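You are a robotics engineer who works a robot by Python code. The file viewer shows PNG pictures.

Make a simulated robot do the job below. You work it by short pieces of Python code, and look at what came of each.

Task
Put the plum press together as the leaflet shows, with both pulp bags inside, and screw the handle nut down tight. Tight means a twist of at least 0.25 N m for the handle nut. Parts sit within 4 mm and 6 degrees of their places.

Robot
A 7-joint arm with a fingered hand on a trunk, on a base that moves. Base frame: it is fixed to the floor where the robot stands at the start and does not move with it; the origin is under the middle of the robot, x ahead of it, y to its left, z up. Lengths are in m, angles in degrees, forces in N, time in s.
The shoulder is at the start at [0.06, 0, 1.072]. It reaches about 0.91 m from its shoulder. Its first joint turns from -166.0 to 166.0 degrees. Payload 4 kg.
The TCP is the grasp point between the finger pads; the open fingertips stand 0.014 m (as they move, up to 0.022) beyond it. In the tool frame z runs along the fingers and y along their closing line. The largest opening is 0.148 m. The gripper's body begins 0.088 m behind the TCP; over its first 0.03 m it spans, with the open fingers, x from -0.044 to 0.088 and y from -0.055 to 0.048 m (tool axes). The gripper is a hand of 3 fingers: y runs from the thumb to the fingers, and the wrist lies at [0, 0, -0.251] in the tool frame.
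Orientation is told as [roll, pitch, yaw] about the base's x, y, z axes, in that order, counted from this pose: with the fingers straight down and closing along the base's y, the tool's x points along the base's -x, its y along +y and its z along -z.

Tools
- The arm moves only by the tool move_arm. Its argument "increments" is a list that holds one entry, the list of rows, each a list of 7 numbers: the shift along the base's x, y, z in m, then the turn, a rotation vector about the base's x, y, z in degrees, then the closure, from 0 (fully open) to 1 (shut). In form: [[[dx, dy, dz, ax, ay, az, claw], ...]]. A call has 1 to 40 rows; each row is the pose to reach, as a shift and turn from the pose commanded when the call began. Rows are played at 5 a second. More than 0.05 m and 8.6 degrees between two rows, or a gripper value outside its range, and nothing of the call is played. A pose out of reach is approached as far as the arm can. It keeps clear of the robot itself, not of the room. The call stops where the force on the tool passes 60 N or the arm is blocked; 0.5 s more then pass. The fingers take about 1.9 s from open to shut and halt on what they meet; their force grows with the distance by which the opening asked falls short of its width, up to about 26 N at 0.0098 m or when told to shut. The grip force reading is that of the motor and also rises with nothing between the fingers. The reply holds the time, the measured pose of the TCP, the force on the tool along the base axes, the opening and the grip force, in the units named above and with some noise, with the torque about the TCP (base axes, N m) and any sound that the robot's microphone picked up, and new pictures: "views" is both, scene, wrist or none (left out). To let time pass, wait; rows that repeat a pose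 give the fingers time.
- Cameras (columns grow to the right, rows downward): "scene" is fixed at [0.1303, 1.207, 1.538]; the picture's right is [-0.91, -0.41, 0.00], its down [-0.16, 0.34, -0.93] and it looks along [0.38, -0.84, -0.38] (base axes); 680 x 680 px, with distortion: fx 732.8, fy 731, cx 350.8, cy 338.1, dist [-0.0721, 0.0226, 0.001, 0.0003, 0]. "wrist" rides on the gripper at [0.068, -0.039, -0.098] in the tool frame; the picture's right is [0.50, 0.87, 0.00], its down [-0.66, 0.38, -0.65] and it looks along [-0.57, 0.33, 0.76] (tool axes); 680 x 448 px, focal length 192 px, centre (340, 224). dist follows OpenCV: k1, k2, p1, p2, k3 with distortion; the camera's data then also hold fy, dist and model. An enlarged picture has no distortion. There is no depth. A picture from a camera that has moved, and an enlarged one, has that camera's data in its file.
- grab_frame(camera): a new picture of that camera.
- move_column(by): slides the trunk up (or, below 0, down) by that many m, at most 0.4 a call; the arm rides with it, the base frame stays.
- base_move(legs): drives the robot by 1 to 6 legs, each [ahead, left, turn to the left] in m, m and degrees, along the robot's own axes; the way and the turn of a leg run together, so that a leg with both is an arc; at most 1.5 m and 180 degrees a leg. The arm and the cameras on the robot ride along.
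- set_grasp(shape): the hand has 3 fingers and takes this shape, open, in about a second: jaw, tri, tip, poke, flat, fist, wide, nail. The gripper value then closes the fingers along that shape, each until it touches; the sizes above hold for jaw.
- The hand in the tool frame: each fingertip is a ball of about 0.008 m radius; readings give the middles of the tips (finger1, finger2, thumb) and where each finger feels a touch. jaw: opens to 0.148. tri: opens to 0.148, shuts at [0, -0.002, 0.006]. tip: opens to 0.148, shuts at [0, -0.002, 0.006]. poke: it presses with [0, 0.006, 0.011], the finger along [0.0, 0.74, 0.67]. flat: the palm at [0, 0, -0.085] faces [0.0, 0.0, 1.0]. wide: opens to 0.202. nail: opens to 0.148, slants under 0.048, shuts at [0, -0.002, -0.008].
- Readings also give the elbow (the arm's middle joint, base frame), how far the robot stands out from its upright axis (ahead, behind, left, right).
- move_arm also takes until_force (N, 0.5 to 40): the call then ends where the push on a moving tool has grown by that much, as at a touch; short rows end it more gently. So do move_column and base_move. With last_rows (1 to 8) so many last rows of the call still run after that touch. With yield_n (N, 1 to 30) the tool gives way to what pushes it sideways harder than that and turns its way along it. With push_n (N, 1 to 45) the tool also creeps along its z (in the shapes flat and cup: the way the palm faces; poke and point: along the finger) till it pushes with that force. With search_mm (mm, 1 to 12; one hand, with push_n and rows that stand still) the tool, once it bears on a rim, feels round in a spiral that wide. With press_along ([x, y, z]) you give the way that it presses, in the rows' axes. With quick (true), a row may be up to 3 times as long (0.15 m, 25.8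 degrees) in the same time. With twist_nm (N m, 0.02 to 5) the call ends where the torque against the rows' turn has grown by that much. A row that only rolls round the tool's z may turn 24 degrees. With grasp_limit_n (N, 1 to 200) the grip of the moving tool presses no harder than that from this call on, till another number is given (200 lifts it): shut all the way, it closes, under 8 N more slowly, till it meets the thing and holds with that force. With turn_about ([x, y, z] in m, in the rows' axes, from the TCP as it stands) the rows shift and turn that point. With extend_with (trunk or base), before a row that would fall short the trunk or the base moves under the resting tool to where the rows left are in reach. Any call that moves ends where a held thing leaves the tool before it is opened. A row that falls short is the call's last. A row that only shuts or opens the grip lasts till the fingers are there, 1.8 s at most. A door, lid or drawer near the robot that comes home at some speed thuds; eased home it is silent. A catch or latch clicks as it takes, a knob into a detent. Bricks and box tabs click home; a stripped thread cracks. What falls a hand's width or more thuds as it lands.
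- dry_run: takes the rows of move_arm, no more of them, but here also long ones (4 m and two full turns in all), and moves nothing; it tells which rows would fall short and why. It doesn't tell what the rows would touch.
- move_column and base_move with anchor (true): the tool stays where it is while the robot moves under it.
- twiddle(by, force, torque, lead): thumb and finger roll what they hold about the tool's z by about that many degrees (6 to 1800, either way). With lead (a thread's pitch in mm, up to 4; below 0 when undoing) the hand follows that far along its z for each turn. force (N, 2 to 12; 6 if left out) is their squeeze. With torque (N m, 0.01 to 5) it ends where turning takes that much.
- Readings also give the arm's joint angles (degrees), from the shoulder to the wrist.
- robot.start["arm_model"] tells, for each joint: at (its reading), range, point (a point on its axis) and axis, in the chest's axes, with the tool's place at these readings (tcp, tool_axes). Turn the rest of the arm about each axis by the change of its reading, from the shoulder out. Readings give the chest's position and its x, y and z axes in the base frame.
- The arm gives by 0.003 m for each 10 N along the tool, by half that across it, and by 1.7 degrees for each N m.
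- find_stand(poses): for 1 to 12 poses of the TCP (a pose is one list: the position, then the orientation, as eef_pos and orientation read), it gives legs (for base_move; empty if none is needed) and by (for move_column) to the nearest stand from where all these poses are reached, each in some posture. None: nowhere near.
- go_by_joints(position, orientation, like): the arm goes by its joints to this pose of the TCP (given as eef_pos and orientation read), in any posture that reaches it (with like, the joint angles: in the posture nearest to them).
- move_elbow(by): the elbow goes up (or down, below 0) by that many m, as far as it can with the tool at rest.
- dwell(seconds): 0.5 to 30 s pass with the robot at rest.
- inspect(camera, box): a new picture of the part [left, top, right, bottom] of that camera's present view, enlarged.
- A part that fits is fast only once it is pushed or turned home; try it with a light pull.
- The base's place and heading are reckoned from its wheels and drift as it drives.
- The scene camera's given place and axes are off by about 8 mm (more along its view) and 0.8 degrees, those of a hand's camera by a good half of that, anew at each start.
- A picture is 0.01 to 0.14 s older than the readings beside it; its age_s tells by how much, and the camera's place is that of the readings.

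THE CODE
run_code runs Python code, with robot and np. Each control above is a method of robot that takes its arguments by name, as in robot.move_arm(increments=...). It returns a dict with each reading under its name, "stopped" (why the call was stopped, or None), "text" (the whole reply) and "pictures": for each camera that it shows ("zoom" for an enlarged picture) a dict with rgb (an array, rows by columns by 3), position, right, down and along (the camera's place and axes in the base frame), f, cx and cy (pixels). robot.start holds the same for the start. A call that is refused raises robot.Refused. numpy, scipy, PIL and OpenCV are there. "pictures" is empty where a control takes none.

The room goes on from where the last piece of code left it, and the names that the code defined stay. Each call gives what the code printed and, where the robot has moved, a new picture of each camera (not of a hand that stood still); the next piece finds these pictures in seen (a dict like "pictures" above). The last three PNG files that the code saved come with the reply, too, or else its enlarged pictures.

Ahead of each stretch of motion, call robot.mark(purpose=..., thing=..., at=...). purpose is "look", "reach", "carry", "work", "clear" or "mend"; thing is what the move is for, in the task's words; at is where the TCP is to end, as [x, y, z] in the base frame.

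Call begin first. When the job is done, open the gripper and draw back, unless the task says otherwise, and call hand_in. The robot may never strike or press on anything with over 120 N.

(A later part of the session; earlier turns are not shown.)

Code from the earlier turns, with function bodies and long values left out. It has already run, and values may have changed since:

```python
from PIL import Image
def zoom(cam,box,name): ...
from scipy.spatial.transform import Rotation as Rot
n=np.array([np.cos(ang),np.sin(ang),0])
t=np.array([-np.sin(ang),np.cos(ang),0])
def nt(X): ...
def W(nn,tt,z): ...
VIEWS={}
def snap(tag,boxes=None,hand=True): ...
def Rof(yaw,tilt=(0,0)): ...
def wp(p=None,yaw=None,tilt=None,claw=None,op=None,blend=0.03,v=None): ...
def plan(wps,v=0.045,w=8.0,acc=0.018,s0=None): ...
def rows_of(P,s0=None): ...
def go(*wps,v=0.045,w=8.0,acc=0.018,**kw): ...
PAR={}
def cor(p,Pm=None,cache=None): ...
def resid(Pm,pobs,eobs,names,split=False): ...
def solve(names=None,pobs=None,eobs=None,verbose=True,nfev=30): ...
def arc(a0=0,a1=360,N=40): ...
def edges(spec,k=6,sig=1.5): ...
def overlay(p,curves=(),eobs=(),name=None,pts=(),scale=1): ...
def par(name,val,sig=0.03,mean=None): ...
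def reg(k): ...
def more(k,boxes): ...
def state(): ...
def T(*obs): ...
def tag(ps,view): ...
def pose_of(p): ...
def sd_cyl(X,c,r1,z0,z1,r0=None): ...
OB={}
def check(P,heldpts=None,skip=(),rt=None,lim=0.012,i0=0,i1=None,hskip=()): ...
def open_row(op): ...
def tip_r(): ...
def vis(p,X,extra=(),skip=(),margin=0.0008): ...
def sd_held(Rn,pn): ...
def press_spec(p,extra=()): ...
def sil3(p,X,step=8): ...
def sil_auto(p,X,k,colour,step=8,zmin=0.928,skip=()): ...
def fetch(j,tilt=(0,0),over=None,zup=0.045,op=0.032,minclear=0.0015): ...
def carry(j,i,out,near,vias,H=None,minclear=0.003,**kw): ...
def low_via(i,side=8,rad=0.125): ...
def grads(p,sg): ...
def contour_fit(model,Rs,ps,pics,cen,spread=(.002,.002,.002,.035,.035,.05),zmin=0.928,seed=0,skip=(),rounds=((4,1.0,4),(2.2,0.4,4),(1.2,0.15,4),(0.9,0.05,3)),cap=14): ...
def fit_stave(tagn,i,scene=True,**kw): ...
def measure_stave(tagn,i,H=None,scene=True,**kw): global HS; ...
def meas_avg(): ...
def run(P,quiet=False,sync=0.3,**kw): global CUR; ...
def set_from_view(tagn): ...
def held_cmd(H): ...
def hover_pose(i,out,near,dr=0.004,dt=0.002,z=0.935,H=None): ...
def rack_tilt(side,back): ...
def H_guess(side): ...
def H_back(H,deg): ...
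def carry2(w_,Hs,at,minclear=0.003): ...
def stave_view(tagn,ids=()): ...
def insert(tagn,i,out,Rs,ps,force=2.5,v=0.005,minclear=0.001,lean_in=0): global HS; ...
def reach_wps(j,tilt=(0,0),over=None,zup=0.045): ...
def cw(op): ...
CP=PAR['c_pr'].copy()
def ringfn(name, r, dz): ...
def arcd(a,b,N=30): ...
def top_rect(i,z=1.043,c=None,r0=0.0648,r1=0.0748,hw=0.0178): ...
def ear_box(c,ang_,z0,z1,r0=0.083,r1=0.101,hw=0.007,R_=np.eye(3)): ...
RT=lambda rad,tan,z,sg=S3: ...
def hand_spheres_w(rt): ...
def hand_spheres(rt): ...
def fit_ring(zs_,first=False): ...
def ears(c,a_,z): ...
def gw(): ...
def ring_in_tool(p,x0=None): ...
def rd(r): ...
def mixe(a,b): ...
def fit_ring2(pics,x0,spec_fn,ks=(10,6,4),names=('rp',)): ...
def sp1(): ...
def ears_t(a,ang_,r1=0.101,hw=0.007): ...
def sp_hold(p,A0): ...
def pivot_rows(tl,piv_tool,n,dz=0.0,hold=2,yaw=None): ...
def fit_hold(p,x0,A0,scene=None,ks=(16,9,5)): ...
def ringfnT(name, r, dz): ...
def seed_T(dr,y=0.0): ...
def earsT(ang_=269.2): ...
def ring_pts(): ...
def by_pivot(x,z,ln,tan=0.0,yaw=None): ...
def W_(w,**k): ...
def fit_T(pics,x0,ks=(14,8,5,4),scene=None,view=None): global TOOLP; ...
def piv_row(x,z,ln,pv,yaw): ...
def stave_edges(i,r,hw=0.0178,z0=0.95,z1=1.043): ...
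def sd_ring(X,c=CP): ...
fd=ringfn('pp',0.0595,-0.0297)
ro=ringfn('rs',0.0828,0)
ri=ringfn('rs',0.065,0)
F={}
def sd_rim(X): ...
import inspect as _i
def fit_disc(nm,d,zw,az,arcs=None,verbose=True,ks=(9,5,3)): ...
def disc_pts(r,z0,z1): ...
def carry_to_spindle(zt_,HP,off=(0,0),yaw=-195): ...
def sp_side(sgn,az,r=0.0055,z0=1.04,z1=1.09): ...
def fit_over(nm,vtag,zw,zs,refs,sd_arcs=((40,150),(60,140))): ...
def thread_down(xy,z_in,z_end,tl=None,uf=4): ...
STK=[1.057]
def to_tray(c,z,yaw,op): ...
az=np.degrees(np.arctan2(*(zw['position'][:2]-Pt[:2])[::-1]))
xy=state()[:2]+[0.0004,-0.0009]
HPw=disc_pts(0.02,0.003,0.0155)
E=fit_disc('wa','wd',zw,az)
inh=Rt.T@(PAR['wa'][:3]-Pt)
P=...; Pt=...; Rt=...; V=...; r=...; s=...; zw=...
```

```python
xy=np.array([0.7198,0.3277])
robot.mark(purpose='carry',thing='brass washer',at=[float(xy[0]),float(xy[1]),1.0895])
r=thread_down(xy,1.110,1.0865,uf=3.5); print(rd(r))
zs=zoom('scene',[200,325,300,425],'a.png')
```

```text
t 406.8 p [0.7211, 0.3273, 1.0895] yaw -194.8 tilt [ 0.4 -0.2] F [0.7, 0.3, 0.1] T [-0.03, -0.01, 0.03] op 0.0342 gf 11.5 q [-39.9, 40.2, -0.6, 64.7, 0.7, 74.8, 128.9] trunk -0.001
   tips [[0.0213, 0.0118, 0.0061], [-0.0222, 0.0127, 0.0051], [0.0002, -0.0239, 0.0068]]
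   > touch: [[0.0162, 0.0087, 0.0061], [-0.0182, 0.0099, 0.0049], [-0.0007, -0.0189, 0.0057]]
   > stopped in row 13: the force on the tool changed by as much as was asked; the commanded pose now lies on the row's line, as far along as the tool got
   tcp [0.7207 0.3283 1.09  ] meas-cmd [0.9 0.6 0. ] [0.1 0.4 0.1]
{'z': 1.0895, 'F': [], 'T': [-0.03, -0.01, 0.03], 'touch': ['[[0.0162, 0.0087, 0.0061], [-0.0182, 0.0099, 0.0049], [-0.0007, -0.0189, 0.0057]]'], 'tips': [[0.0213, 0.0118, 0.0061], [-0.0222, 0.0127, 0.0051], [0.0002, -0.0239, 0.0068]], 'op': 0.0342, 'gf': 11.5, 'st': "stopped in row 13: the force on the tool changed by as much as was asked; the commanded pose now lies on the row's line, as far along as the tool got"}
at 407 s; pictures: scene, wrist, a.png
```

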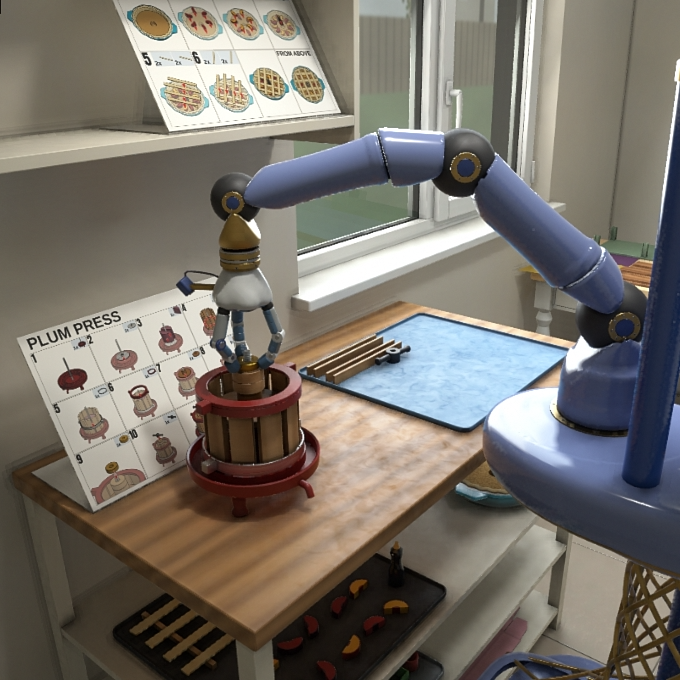

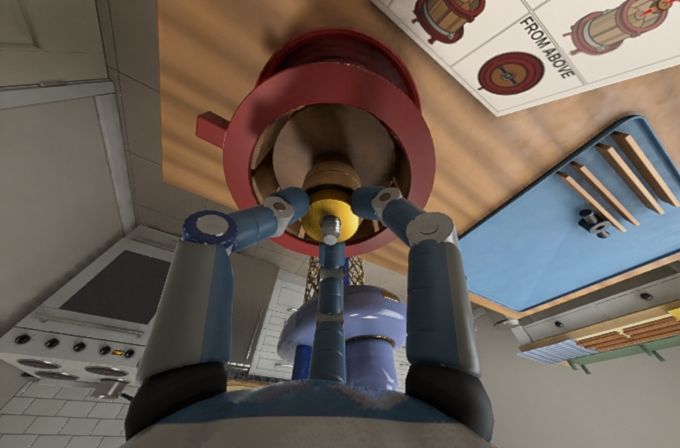

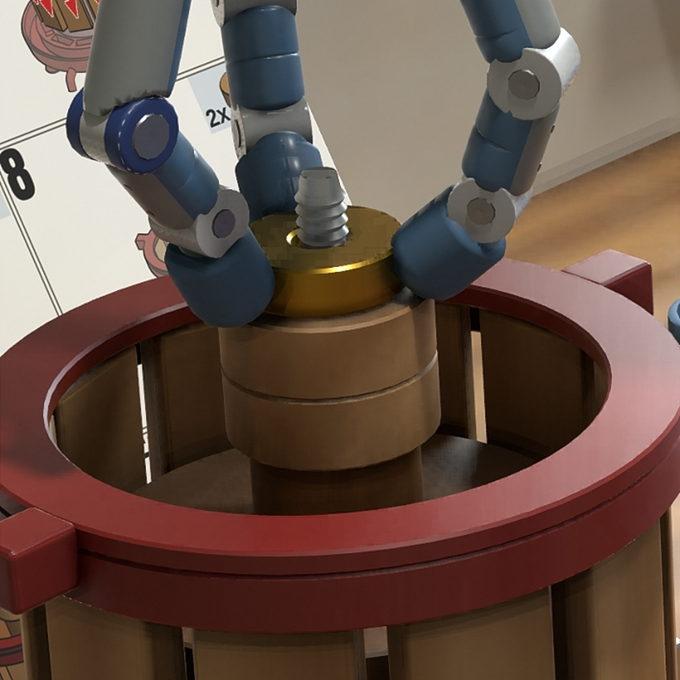

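```python
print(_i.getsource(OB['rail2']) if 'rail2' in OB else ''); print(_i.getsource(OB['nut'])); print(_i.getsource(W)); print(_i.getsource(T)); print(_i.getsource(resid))
zt=zoom('scene',[365,325,425,385],'t.png'); tag([zt],'scene')
N5=VIEWS['p5']['z'][2]; N7=VIEWS['p7']['z'][2]; N8=VIEWS['p8']['z'][1]; N2=VIEWS['p2']['z'][1]
par('nu',np.r_[0.6925,-0.240,0.8905,0,0],[0.01,0.01,0.003,1e-4,1e-4]); par('nd',[0.016,0.0068,-0.0255],0.003)
F['nu']=(ringfn('nu',('nd',0),0),ringfn('nu',('nd',1),0),ringfn('nu',('nd',0),('nd',2)))
ims=[overlay(p,F['nu']) for p in (N5,N7,N8,N2)]
Image.fromarray(np.vstack([np.hstack(ims[:2]),np.hstack(ims[2:])])).save('a.png'); overlay(zt,F['nu'],name='t.png');
```

```text
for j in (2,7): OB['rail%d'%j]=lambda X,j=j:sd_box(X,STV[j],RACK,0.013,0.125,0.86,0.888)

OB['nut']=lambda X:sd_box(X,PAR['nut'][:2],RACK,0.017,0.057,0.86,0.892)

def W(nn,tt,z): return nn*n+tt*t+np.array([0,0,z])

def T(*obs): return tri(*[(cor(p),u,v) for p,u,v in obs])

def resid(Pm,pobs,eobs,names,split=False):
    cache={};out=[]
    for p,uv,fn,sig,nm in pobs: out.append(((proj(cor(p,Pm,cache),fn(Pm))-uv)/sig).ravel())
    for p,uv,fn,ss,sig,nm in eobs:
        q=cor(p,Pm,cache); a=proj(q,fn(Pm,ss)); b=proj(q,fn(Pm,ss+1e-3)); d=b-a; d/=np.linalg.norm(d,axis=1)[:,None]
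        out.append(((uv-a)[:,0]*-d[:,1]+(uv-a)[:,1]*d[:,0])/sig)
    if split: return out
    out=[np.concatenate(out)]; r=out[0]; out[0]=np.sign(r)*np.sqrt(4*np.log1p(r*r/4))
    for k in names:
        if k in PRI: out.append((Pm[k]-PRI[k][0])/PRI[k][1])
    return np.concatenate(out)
at 407 s; pictures: a.png, t.png
```

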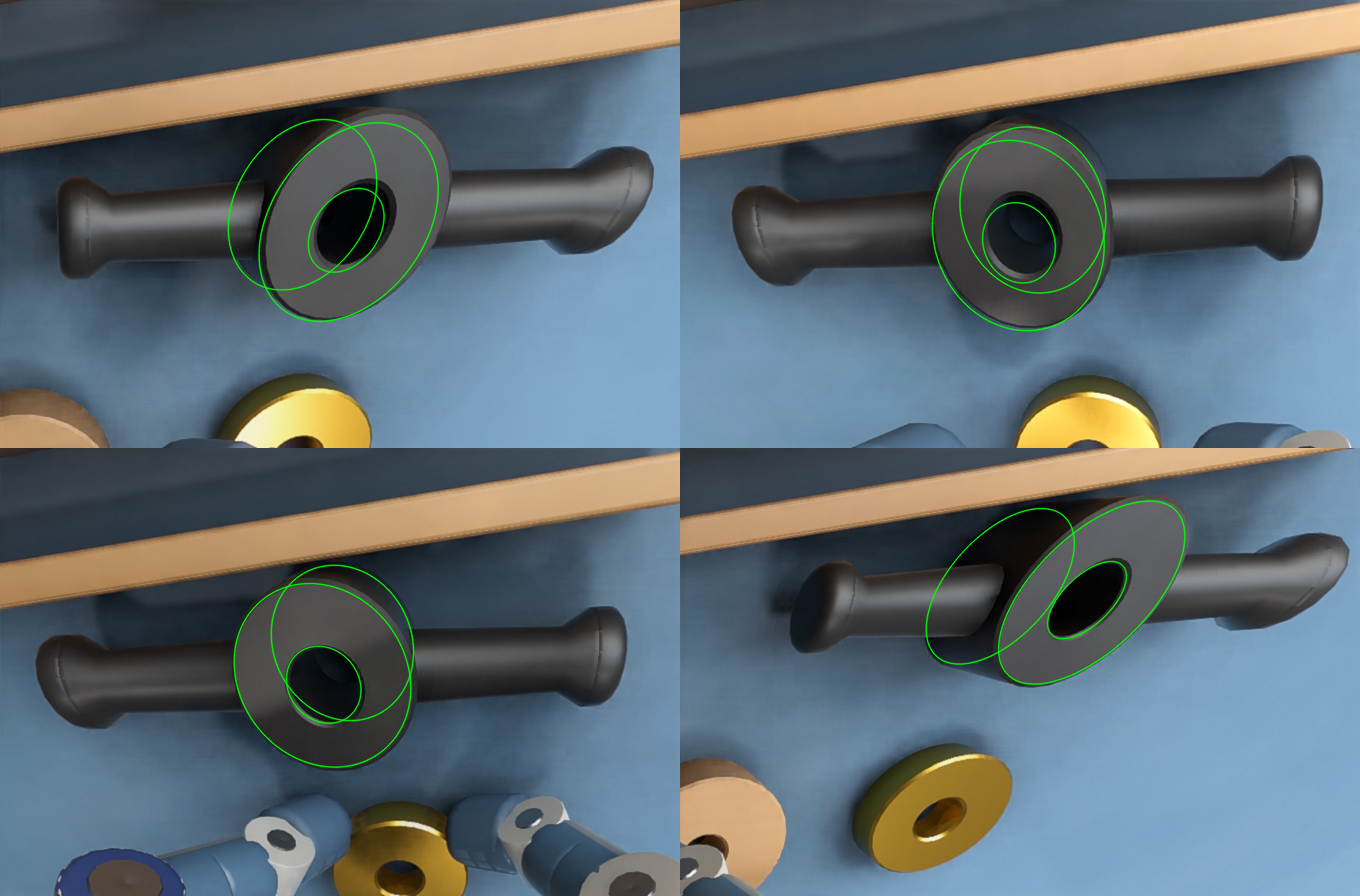

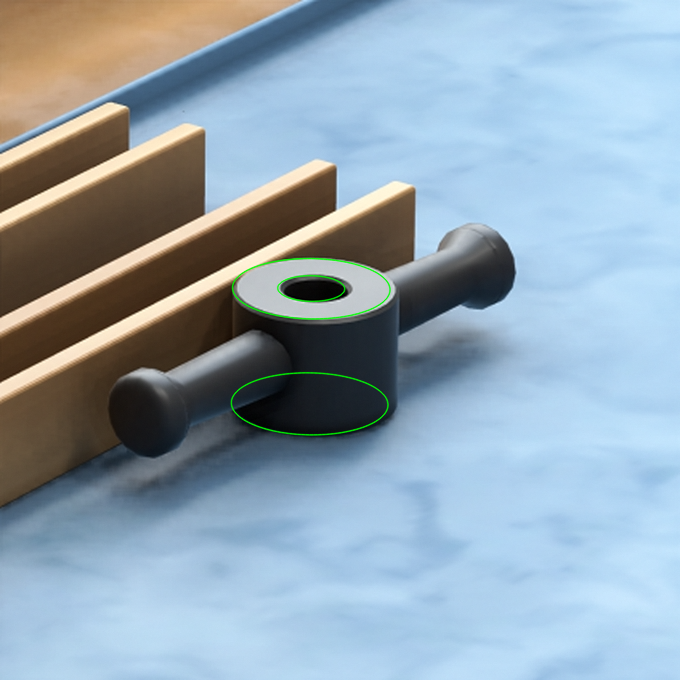

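```python
par('nu',np.r_[0.6925,-0.2408,0.8905,0,0],[0.01,0.01,0.003,1e-4,1e-4]); par('nd',[0.0168,0.0068,-0.0255],0.003)
par('rod',[np.radians(72),-0.0105,0.0065],[0.2,0.006,0.002])   # azimuth, axis height under the top, radius
def rod_sil(p,side,nm='nu',rp='rod'):
    def fn(Pm,s):
        a=Pm[nm]; R_=Rot.from_rotvec([a[3],a[4],0]).as_matrix(); az_,dz,rr=Pm[rp]
        u=R_@np.array([np.cos(az_),np.sin(az_),0]); c=a[:3]+R_@np.array([0,0,dz]); o=cor(p,Pm)['position']-c; o=o-u*(o@u); D=np.linalg.norm(o); o/=D; w=np.cross(u,o)
        k=rr/D; return c+np.outer(s,u)+rr*(o*k+side*w*np.sqrt(1-k*k))
    return fn
par('rail',[0.750,0.0,0.886,0.005],[0.006,0.1,0.006,0.003])
def rail_edge(j): return lambda Pm,s: np.array([W(Pm['rail'][0]+j*Pm['rail'][3]+Pm['rail'][1]*(x+0.058),x,Pm['rail'][2]) for x in s])
pts={}
print([nt(T((N7,u1,v1),(zt,u2,v2))) for (u1,v1,u2,v2) in []])
P7=VIEWS['p7']['z'][1]
e0=T((P7,591,119),(zt,415,186)); e1=T((P7,594,75),(zt,397,181)); print(nt(e0[0] if isinstance(e0,tuple) else e0),nt(e1[0] if isinstance(e1,tuple) else e1))
for k in (14,7,4):
    E=[]
    for p in (N5,N7,N8,N2,zt):
        sp=[(p,F['nu'][1],arc(0,360,18),'h')]
        sp+=[(p,F['nu'][0],arcd(110,220,12),'o')] if p is not zt else [(p,F['nu'][0],arcd(220,370,14),'o'),(p,F['nu'][2],arcd(100,190,12),'b')]
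        for side in (1,-1): sp+=[(p,rod_sil(p,side),np.r_[np.linspace(-0.04,-0.024,5),np.linspace(0.024,0.04,5)],'rod')]
        E+=edges(sp,k=k)
    solve(['nu','nd','rod','v_p5','v_p7','v_p8','v_p2'],[],E,verbose=2 if k==4 else False)
ims=[overlay(p,list(F['nu'])+[rod_sil(p,sd)(PAR,np.array([-.058,.058])) for sd in (1,-1)],E) for p in (N5,N7,N8,N2)]
Image.fromarray(np.vstack([np.hstack(ims[:2]),np.hstack(ims[2:])])).save('a.png'); overlay(zt,list(F['nu'])+[rod_sil(zt,sd)(PAR,np.array([-.058,.058])) for sd in (1,-1)],E,name='t.png');
print(np.degrees(PAR['rod'][0]),nt(PAR['nu'][:3]))
```

```text
[]
[ 0.7505 -0.1227  0.8873] [ 0.7558 -0.1227  0.887 ]
cost 185.2 n 296
  nu [ 0.6923 -0.2414  0.8898  0.      0.    ] +- [0.0001 0.0003 0.0001 0.0001 0.0001]
  nd [ 0.0169  0.0069 -0.0254] +- [0.0001 0.     0.0002]
  rod [ 1.2397 -0.0107  0.0062] +- [0.0011 0.0001 0.    ]
  v_p5 [-0.0004  0.0006 -0.0002  0.0002  0.0001 -0.0006] +- [0.0002 0.0003 0.0004 0.001  0.001  0.001 ]
  v_p7 [-0.0009  0.0001  0.0001  0.      0.0003  0.    ] +- [0.0002 0.0003 0.0004 0.001  0.001  0.001 ]
  v_p8 [ 0.0003 -0.001   0.     -0.0006 -0.0003 -0.0003] +- [0.0002 0.0003 0.0003 0.001  0.001  0.001 ]
  v_p2 [-0.     -0.0001  0.0002 -0.0002  0.      0.0006] +- [0.0003 0.0003 0.0004 0.001  0.001  0.001 ]
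71.03002435250419 [ 0.7308 -0.0591  0.8898]
at 407 s; pictures: a.png, t.png
```

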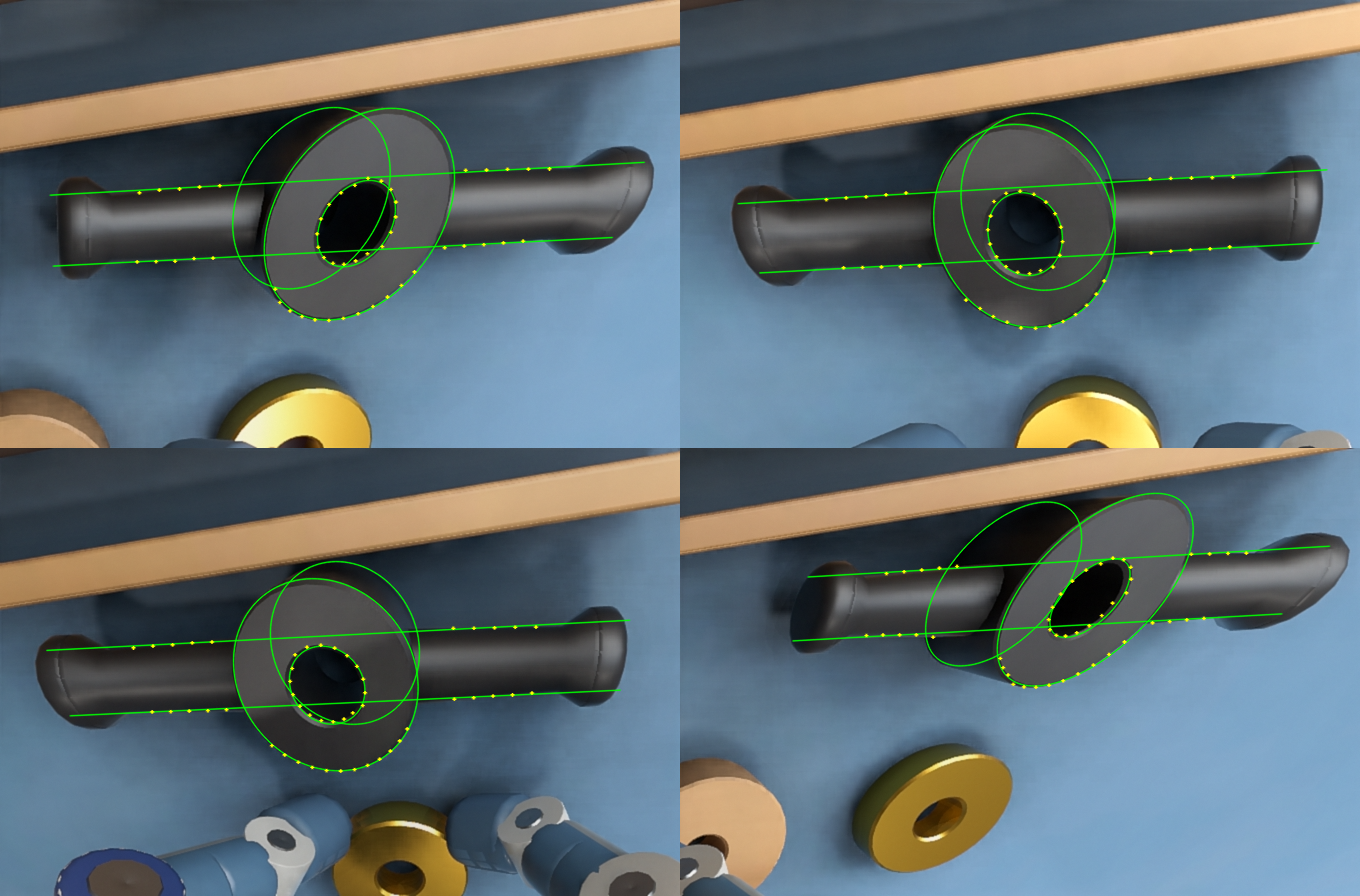

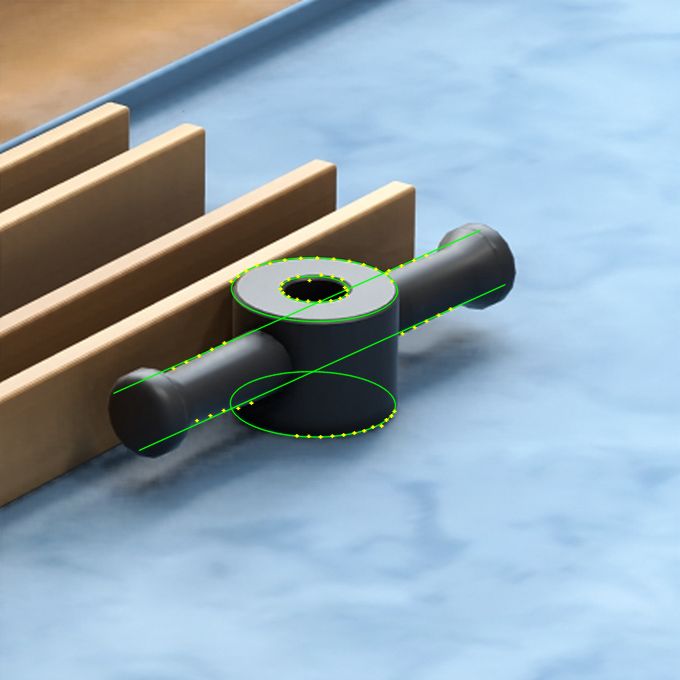

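```python
STK[0]=1.075; OB['washer']=lambda X:sd_cyl(X,CP,0.02,1.0745,1.0862)
NU=PAR['nu'][:2].copy(); nn=nt(PAR['nu'][:3]); NAZ=np.degrees(np.arctan2(n[1],n[0])); print(nn,NAZ,type(n),type(t))
YN=NAZ-90.0
robot.mark(purpose='clear',thing='brass washer',at=[float(CP[0]),float(CP[1]),1.13])
r=open_row(0.052); print(rd(r))
pg=W(0.724,nn[1],0.922)
P=plan([wp(np.r_[CP,1.142],tilt=(0,0),blend=0.02,v=0.03),
        wp(np.r_[0.705,0.08,1.085],yaw=-160,blend=0.09),
        wp(pg+[0.001,0.004,0.04],yaw=YN,op=0.056,blend=0.03),
        wp(pg,v=0.018)],acc=0.012)
check(P,lim=0.03); print(robot.dry_run(increments=[rows_of(P)])['text'])
```

```text
[ 0.7308 -0.0591  0.8898] -14.600000000000001 <class 'numpy.ndarray'> <class 'numpy.ndarray'>
{'z': 1.0892, 'F': ['[-0.09, -0.07, 0.24]'], 'T': [0.04, -0.01, 0.01], 'touch': [], 'tips': [[0.0298, 0.0173, 0.0062], [-0.0298, 0.0171, 0.0065], [0.0006, -0.0336, 0.0063]], 'op': 0.0512, 'gf': 0.0, 'st': None}
18 rows; reach 0.6096 at 2.0; near: {'spindle': (np.float64(15.1), 3.5, 'h16'), 'rail2': (np.float64(20.9), 18.0, 'h0'), 'nut': (np.float64(16.5), 18.0, 'h0'), 'stack': (np.float64(5.5), 0.0, 'h8'), 'washer': (np.float64(5.9), 0.0, 'h8')}
every row is in reach
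fingertips at the last pose, as now bent (base frame): [[0.71, -0.216, 0.915], [0.695, -0.273, 0.915], [0.653, -0.232, 0.915]]
at 408 s; pictures: scene, wrist
```

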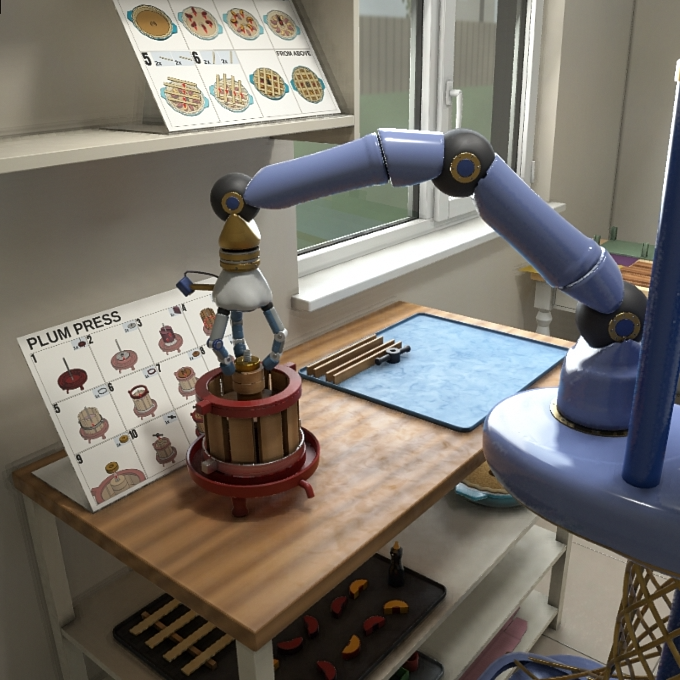

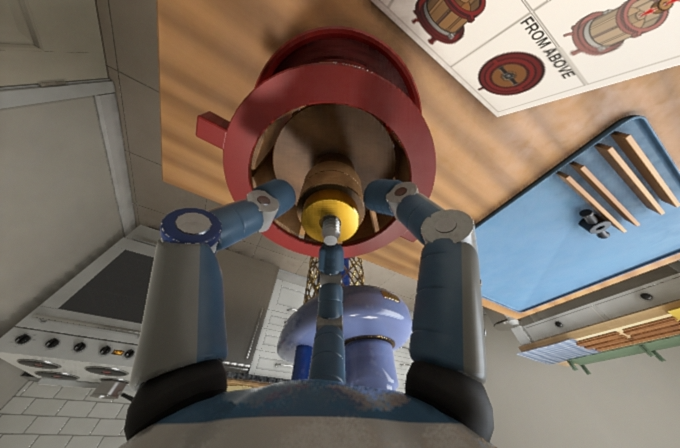

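```python
robot.mark(purpose='reach',thing='handle nut',at=[float(x) for x in W(0.724,nn[1],0.897)])
r=run(P)
V=snap('q1',[[220,100,440,290]]); reg('q1'); zw=V['z'][0]
def nut_curves(p,nm='nu',rp='rod'): return list(F[nm])+[rod_sil(p,sd,nm,rp)(PAR,np.array([-.057,.057])) for sd in (1,-1)]
rails=[np.array([W(x,-0.1227,0.8872),W(x,0.05,0.8872)]) for x in (0.7505,0.7558)]
overlay(zw,nut_curves(zw)+rails,name='b.png',scale=1.4)
zs=zoom('scene',[215,335,285,405],'a.png'); tag([zs],'scene'); ZST=zs
par('wa',np.r_[CP,1.0862,0,0],[0.0006,0.0006,0.003,1e-3,1e-3])
for k in (8,4):
    E=edges([(zs,F['wa'][0],arcd(215,260,6),'a'),(zs,F['wa'][0],arcd(325,380,8),'a'),(zs,F['wa'][2],arcd(35,200,18),'b')],k=k); solve(['wa'],[],E,verbose=k==4)
overlay(zs,F['wa'],E,name='a.png');
```

```text
t 412.0 p [0.6867, -0.2416, 0.9208] yaw -104.4 tilt [0.  0.1] F [-0.2, -0.4, -0.4] T [0.0, 0.01, 0.02] op 0.0549 gf 0.1 q [23.8, 55.0, 7.9, 68.7, -7.8, 56.9, -15.7] trunk -0.001
   tips [[0.0306, 0.0182, 0.0059], [-0.0309, 0.018, 0.006], [-0.0002, -0.0356, 0.0068]]
   tcp [ 0.6855 -0.2415  0.9212] meas-cmd [-0.2 -1.8 -0.8] [ 0.3 -0.1  0.1]
cost 18.2 n 37
  wa [ 0.7192  0.3275  1.0866  0.     -0.0002] +- [0.0003 0.0005 0.0003 0.001  0.001 ]
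at 412 s; pictures: scene, wrist, b.png, a.png
```

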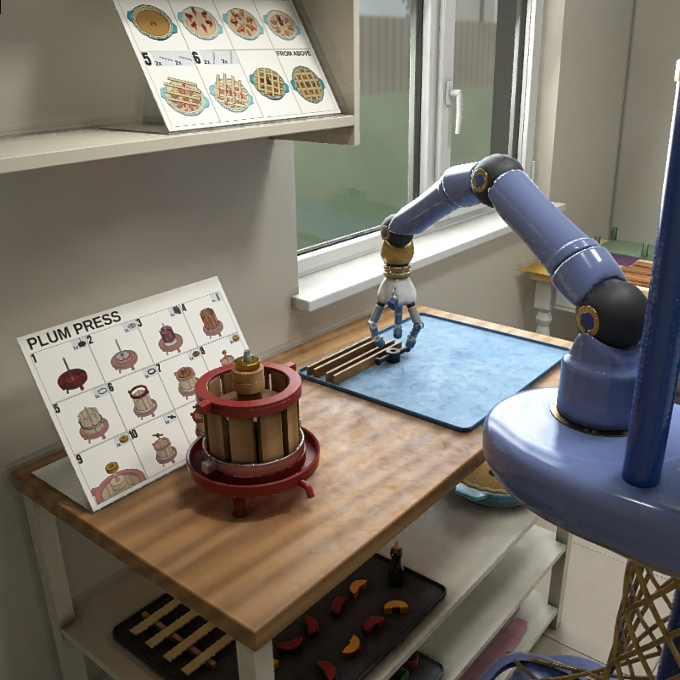

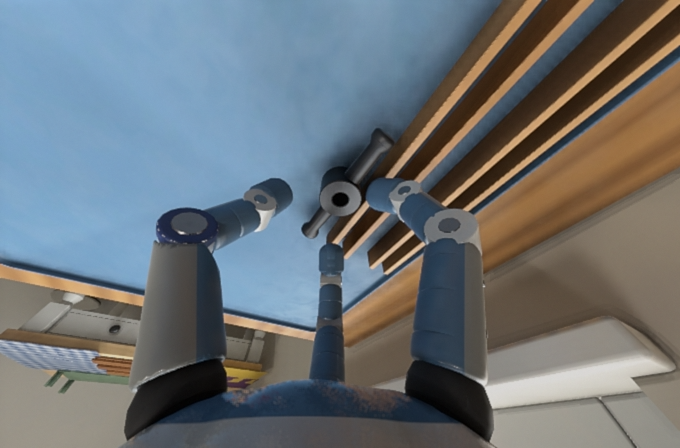

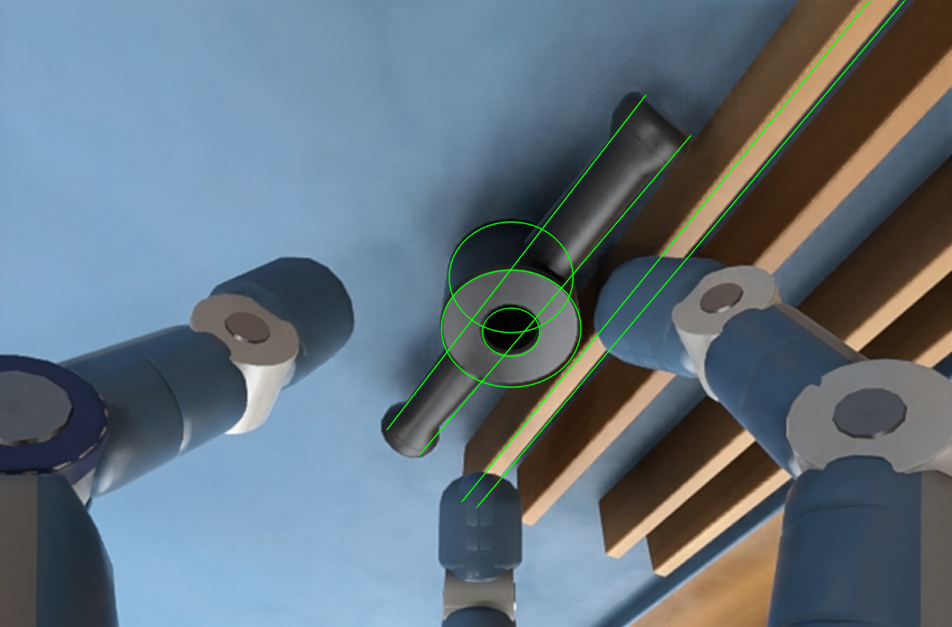

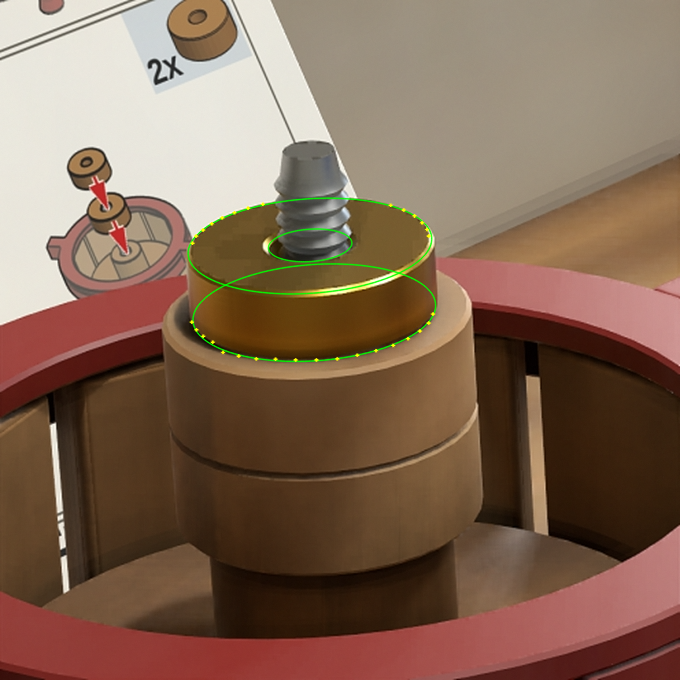

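```python
s=state(); print(nt(s[:3]), nt(meas_avg()[:3]))
pg=W(0.7243,nn[1],0.893)
robot.mark(purpose='reach',thing='handle nut',at=[float(x) for x in pg])
P=plan([wp(np.r_[pg[:2],0.903],blend=0,v=0.005),wp(pg,v=0.0016)],v=0.005,w=1,acc=0.004)
r=run(np.vstack([P,P[-1:]]),until_force=1.5); print(rd(r)); print(nt(meas_avg()[:3]))
V=snap('q2',[[240,130,440,300]]); reg('q2'); zw=V['z'][0]
overlay(zw,nut_curves(zw)+rails,name='b.png',scale=1.3)
zt=zoom('scene',[365,325,425,385],'a.png')
```

```text
[ 0.7241 -0.0597  0.9218] [ 0.7242 -0.0609  0.9212]
t 414.4 p [0.6872, -0.239, 0.8986] yaw -104.4 tilt [-0.1  0.1] F [0.2, 0.5, 0.2] T [0.0, 0.02, 0.04] op 0.0549 gf 0.0 q [24.3, 57.2, 9.2, 68.8, -9.5, 54.7, -14.5] trunk 0.0
   tips [[0.0306, 0.0182, 0.0059], [-0.0309, 0.018, 0.006], [-0.0002, -0.0356, 0.0068]]
   > stopped in row 10: the force on the tool changed by as much as was asked; the commanded pose now lies on the row's line, as far along as the tool got
   tcp [ 0.6866 -0.2395  0.8991] meas-cmd [0.6 0.3 0. ] [ 0.1 -0.1 -0. ]
{'z': 0.8986, 'F': [], 'T': [0.0, 0.02, 0.04], 'touch': [], 'tips': [[0.0306, 0.0182, 0.0059], [-0.0309, 0.018, 0.006], [-0.0002, -0.0356, 0.0068]], 'op': 0.0549, 'gf': 0.0, 'st': "stopped in row 10: the force on the tool changed by as much as was asked; the commanded pose now lies on the row's line, as far along as the tool got"}
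[ 0.7248 -0.0587  0.8991]
at 414 s; pictures: scene, wrist, b.png, a.png
```

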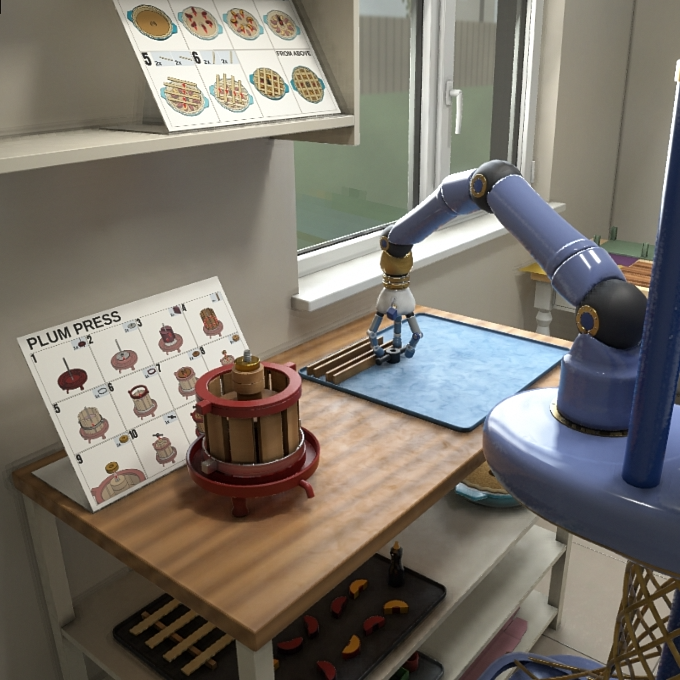

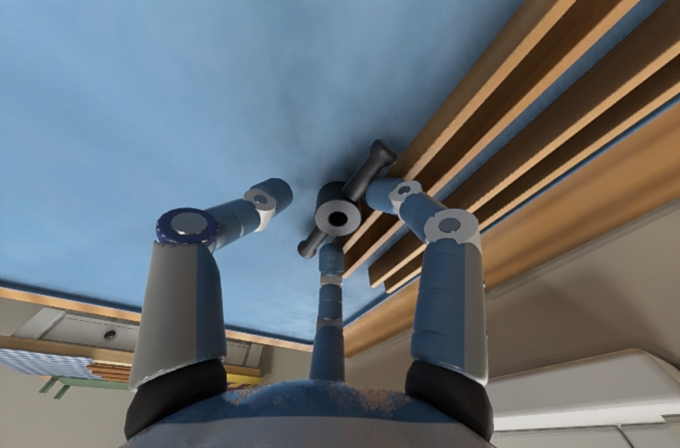

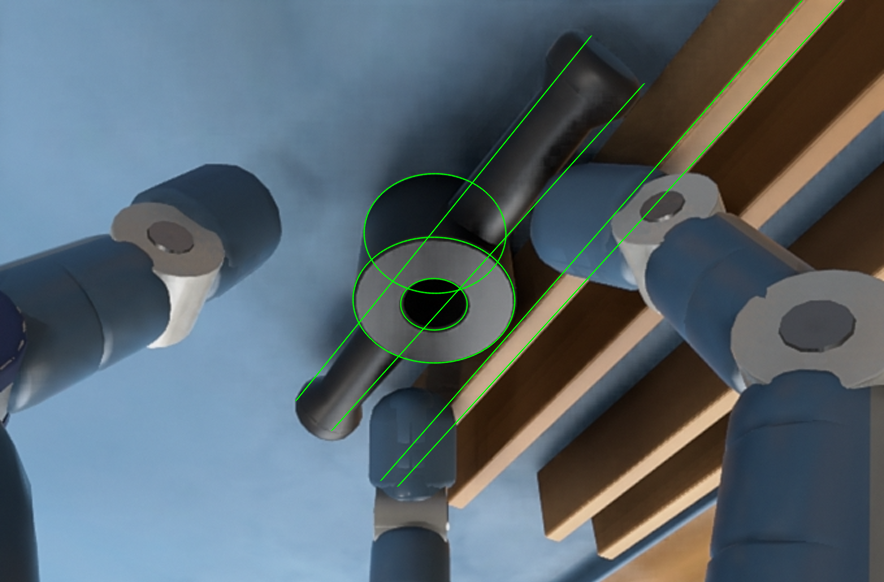

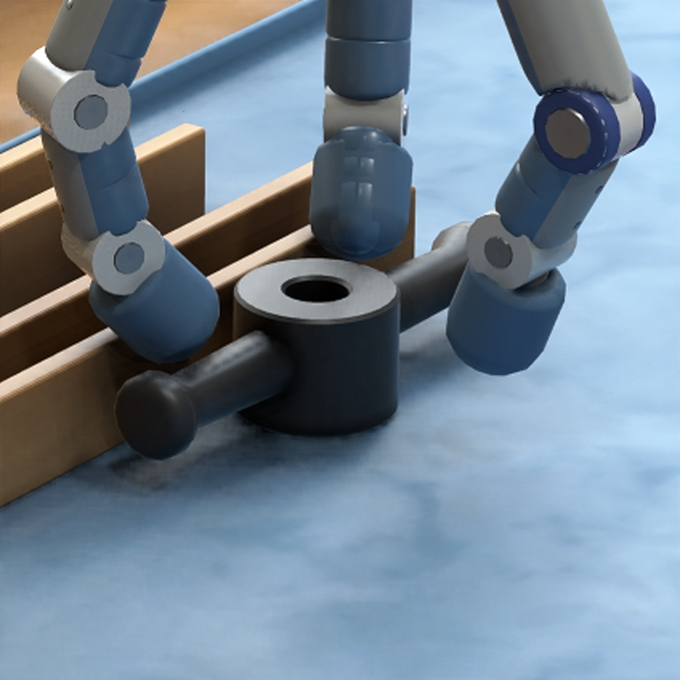

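```python
s=state(); p0=s[:3].copy()
pe=p0-n*0.025+[0,0,-0.002]
robot.mark(purpose='work',thing='handle nut',at=[float(x) for x in pe])
P=plan([wp(p0-n*0.005+[0,0,-0.0018],blend=0.002,v=0.003),wp(pe,v=0.005)],v=0.005,w=1,acc=0.003)
r=run(np.vstack([P,P[-1:]]),until_force=8); print(rd(r)); print(nt(meas_avg()[:3]))
V=snap('q3',[[240,130,440,300]]); reg('q3'); zw=V['z'][0]
zt=zoom('scene',[370,325,430,385],'a.png'); tag([zt],'scene')
par('nu',np.r_[NU-n[:2]*0.0225,0.8898,0,0],[0.01,0.01,0.0006,1e-4,1e-4]); par('rod',[np.radians(75.4),-0.0107,0.0062],[0.2,0.0001,0.0001])
overlay(zw,nut_curves(zw)+rails,name='b.png',scale=1.3); overlay(zt,nut_curves(zt),name='a.png');
```

```text
t 416.2 p [0.6629, -0.2331, 0.8976] yaw -104.4 tilt [-0.1  0. ] F [1.0, 1.3, -0.4] T [0.01, -0.01, 0.02] op 0.0557 gf 0.0 q [25.6, 53.5, 9.1, 76.9, -9.5, 50.3, -14.8] trunk 0.0
   tips [[0.0306, 0.0182, 0.0059], [-0.032, 0.0191, 0.0055], [-0.0002, -0.0356, 0.0068]]
   > touch: [[0.0332, 0.0143, 0.0153], [-0.034, 0.0145, 0.0155], -]
   tcp [ 0.6627 -0.2327  0.8969] meas-cmd [ 0.7  0.7 -0.2] [ 0. -0. -0.]
{'z': 0.8976, 'F': [], 'T': [0.01, -0.01, 0.02], 'touch': ['[[0.0332, 0.0143, 0.0153], [-0.034, 0.0145, 0.0155], -]'], 'tips': [[0.0306, 0.0182, 0.0059], [-0.032, 0.0191, 0.0055], [-0.0002, -0.0356, 0.0068]], 'op': 0.0557, 'gf': 0.0, 'st': None}
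[ 0.6999 -0.0582  0.8969]
at 416 s; pictures: scene, wrist, b.png, a.png
```

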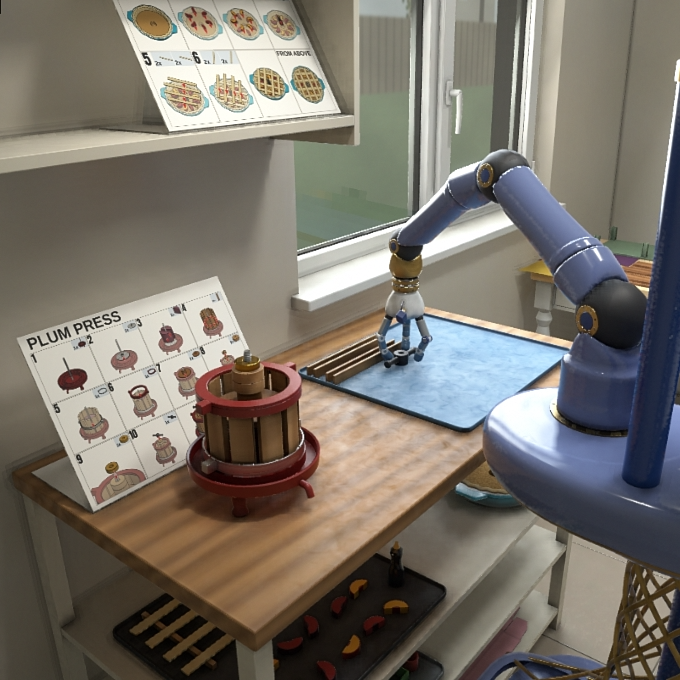

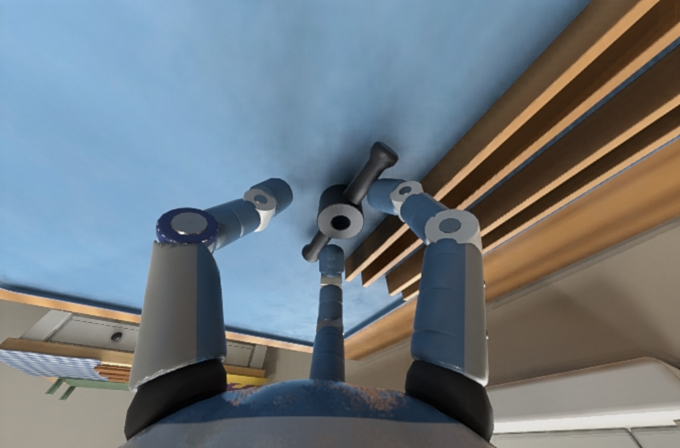

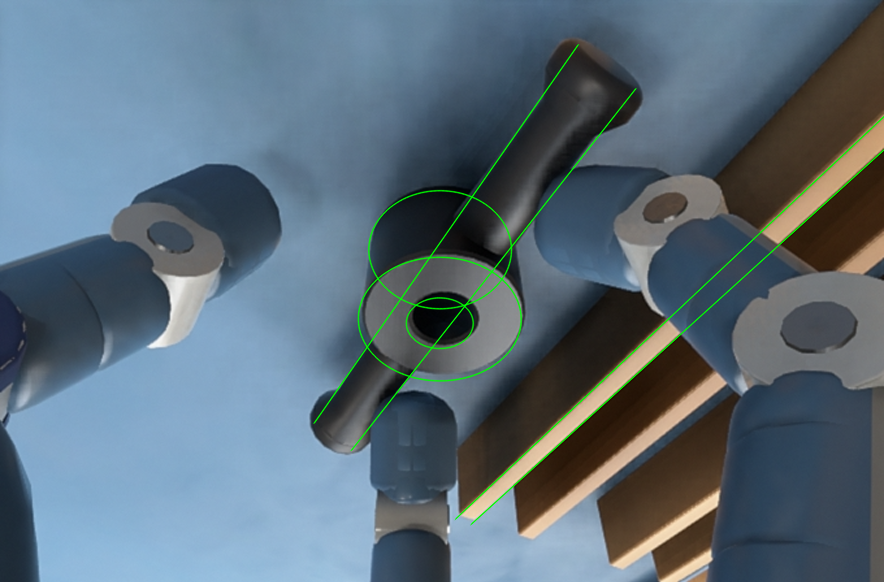

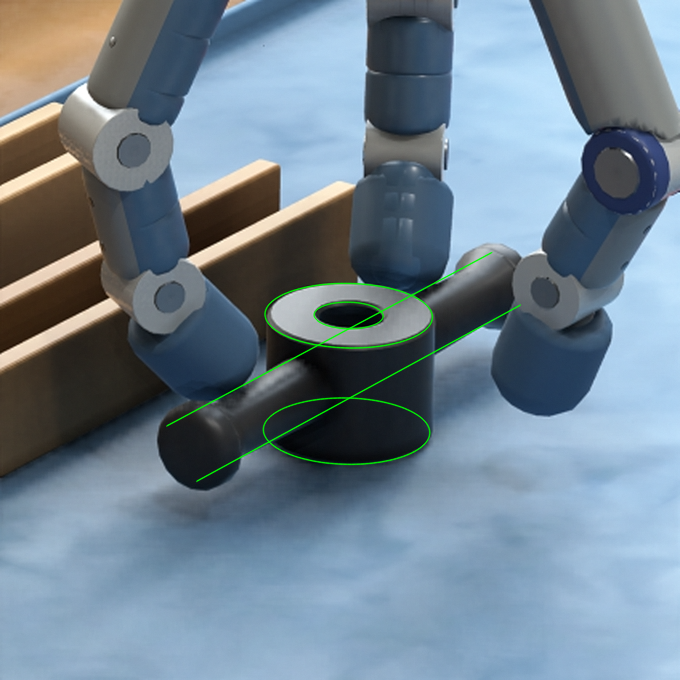

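```python
def fit_nut(ws,ss,vt=(),ks=(9,5,3),names=('nu','rod'),extra=(),rods=((-0.04,-0.024),(0.024,0.04)),sarc=(220,370),sbot=(100,190)):
    for k in ks:
        E=[]
        for p in ws:
            az=np.degrees(np.arctan2(*(cor(p)['position'][:2]-PAR['nu'][:2])[::-1]))
            sp=[(p,F['nu'][1],arc(0,360,18),'h'),(p,F['nu'][0],arcd(az+90,az+270,16),'o'),(p,F['nu'][2],arcd(az-40,az+40,8),'b')]
            for side in (1,-1): sp+=[(p,rod_sil(p,side),np.linspace(a,b,5),'rod') for a,b in rods]
            E+=edges(sp,k=k)
        for p in ss:
            sp=[(p,F['nu'][1],arc(0,360,18),'h'),(p,F['nu'][0],arcd(*sarc,14),'o'),(p,F['nu'][2],arcd(*sbot,12),'b')]
            for side in (1,-1): sp+=[(p,rod_sil(p,side),np.linspace(a,b,5),'rod') for a,b in rods]
            E+=edges(sp,k=k)
        E+=edges(list(extra),k=k)
        solve(list(names)+['v_'+v for v in vt],[],E,verbose=2 if k==ks[-1] else False)
    return E
E=fit_nut([zw],[zt]); Rt,Pt=pose_of(zw); print(nt(PAR['nu'][:3]),nt(Pt),np.degrees(PAR['rod'][0]),nt(state()[:3]))
rel=PAR['nu'][:3]-Pt; s=state()
pc=s[:3]+np.r_[rel[:2],0]+n*0.0012; pc[2]=0.8835; print(nt(pc))
robot.mark(purpose='reach',thing='handle nut',at=[float(x) for x in pc])
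P=plan([wp(np.r_[pc[:2],s[2]-0.002],blend=0.004,v=0.005),wp(pc,v=0.004)],v=0.005,w=1,acc=0.004)
r=run(np.vstack([P,P[-1:]]),until_force=3); print(rd(r))
zt=zoom('scene',[370,325,430,385],'a.png'); zw=zoom('wrist',[240,130,440,300],'b.png')
```

```text
cost 99.8 n 118
  nu [ 0.6702 -0.2343  0.8904  0.      0.    ] +- [0.0001 0.0002 0.0001 0.0001 0.0001]
  rod [ 1.3189 -0.0108  0.0062] +- [0.0028 0.0001 0.0001]
[ 0.7076 -0.0578  0.8904] [ 0.6996 -0.0578  0.8962] 75.5655785904135 [ 0.6996 -0.0587  0.897 ]
[ 0.7088 -0.0587  0.8835]
t 417.7 p [0.6711, -0.2347, 0.8841] yaw -104.4 tilt [-0.1  0. ] F [0.3, 0.2, 0.2] T [0.04, 0.0, 0.02] op 0.0553 gf 0.0 q [24.9, 56.2, 8.8, 74.1, -9.6, 50.4, -14.6] trunk 0.0
   tips [[0.0306, 0.0182, 0.0059], [-0.0313, 0.0184, 0.0067], [-0.0002, -0.0356, 0.0068]]
   tcp [ 0.6712 -0.2346  0.8836] meas-cmd [0.  0.9 0.1] [ 0.1 -0.   0.1]
{'z': 0.8841, 'F': [], 'T': [0.04, 0.0, 0.02], 'touch': [], 'tips': [[0.0306, 0.0182, 0.0059], [-0.0313, 0.0184, 0.0067], [-0.0002, -0.0356, 0.0068]], 'op': 0.0553, 'gf': 0.0, 'st': None}
at 418 s; pictures: scene, wrist, a.png, b.png
```

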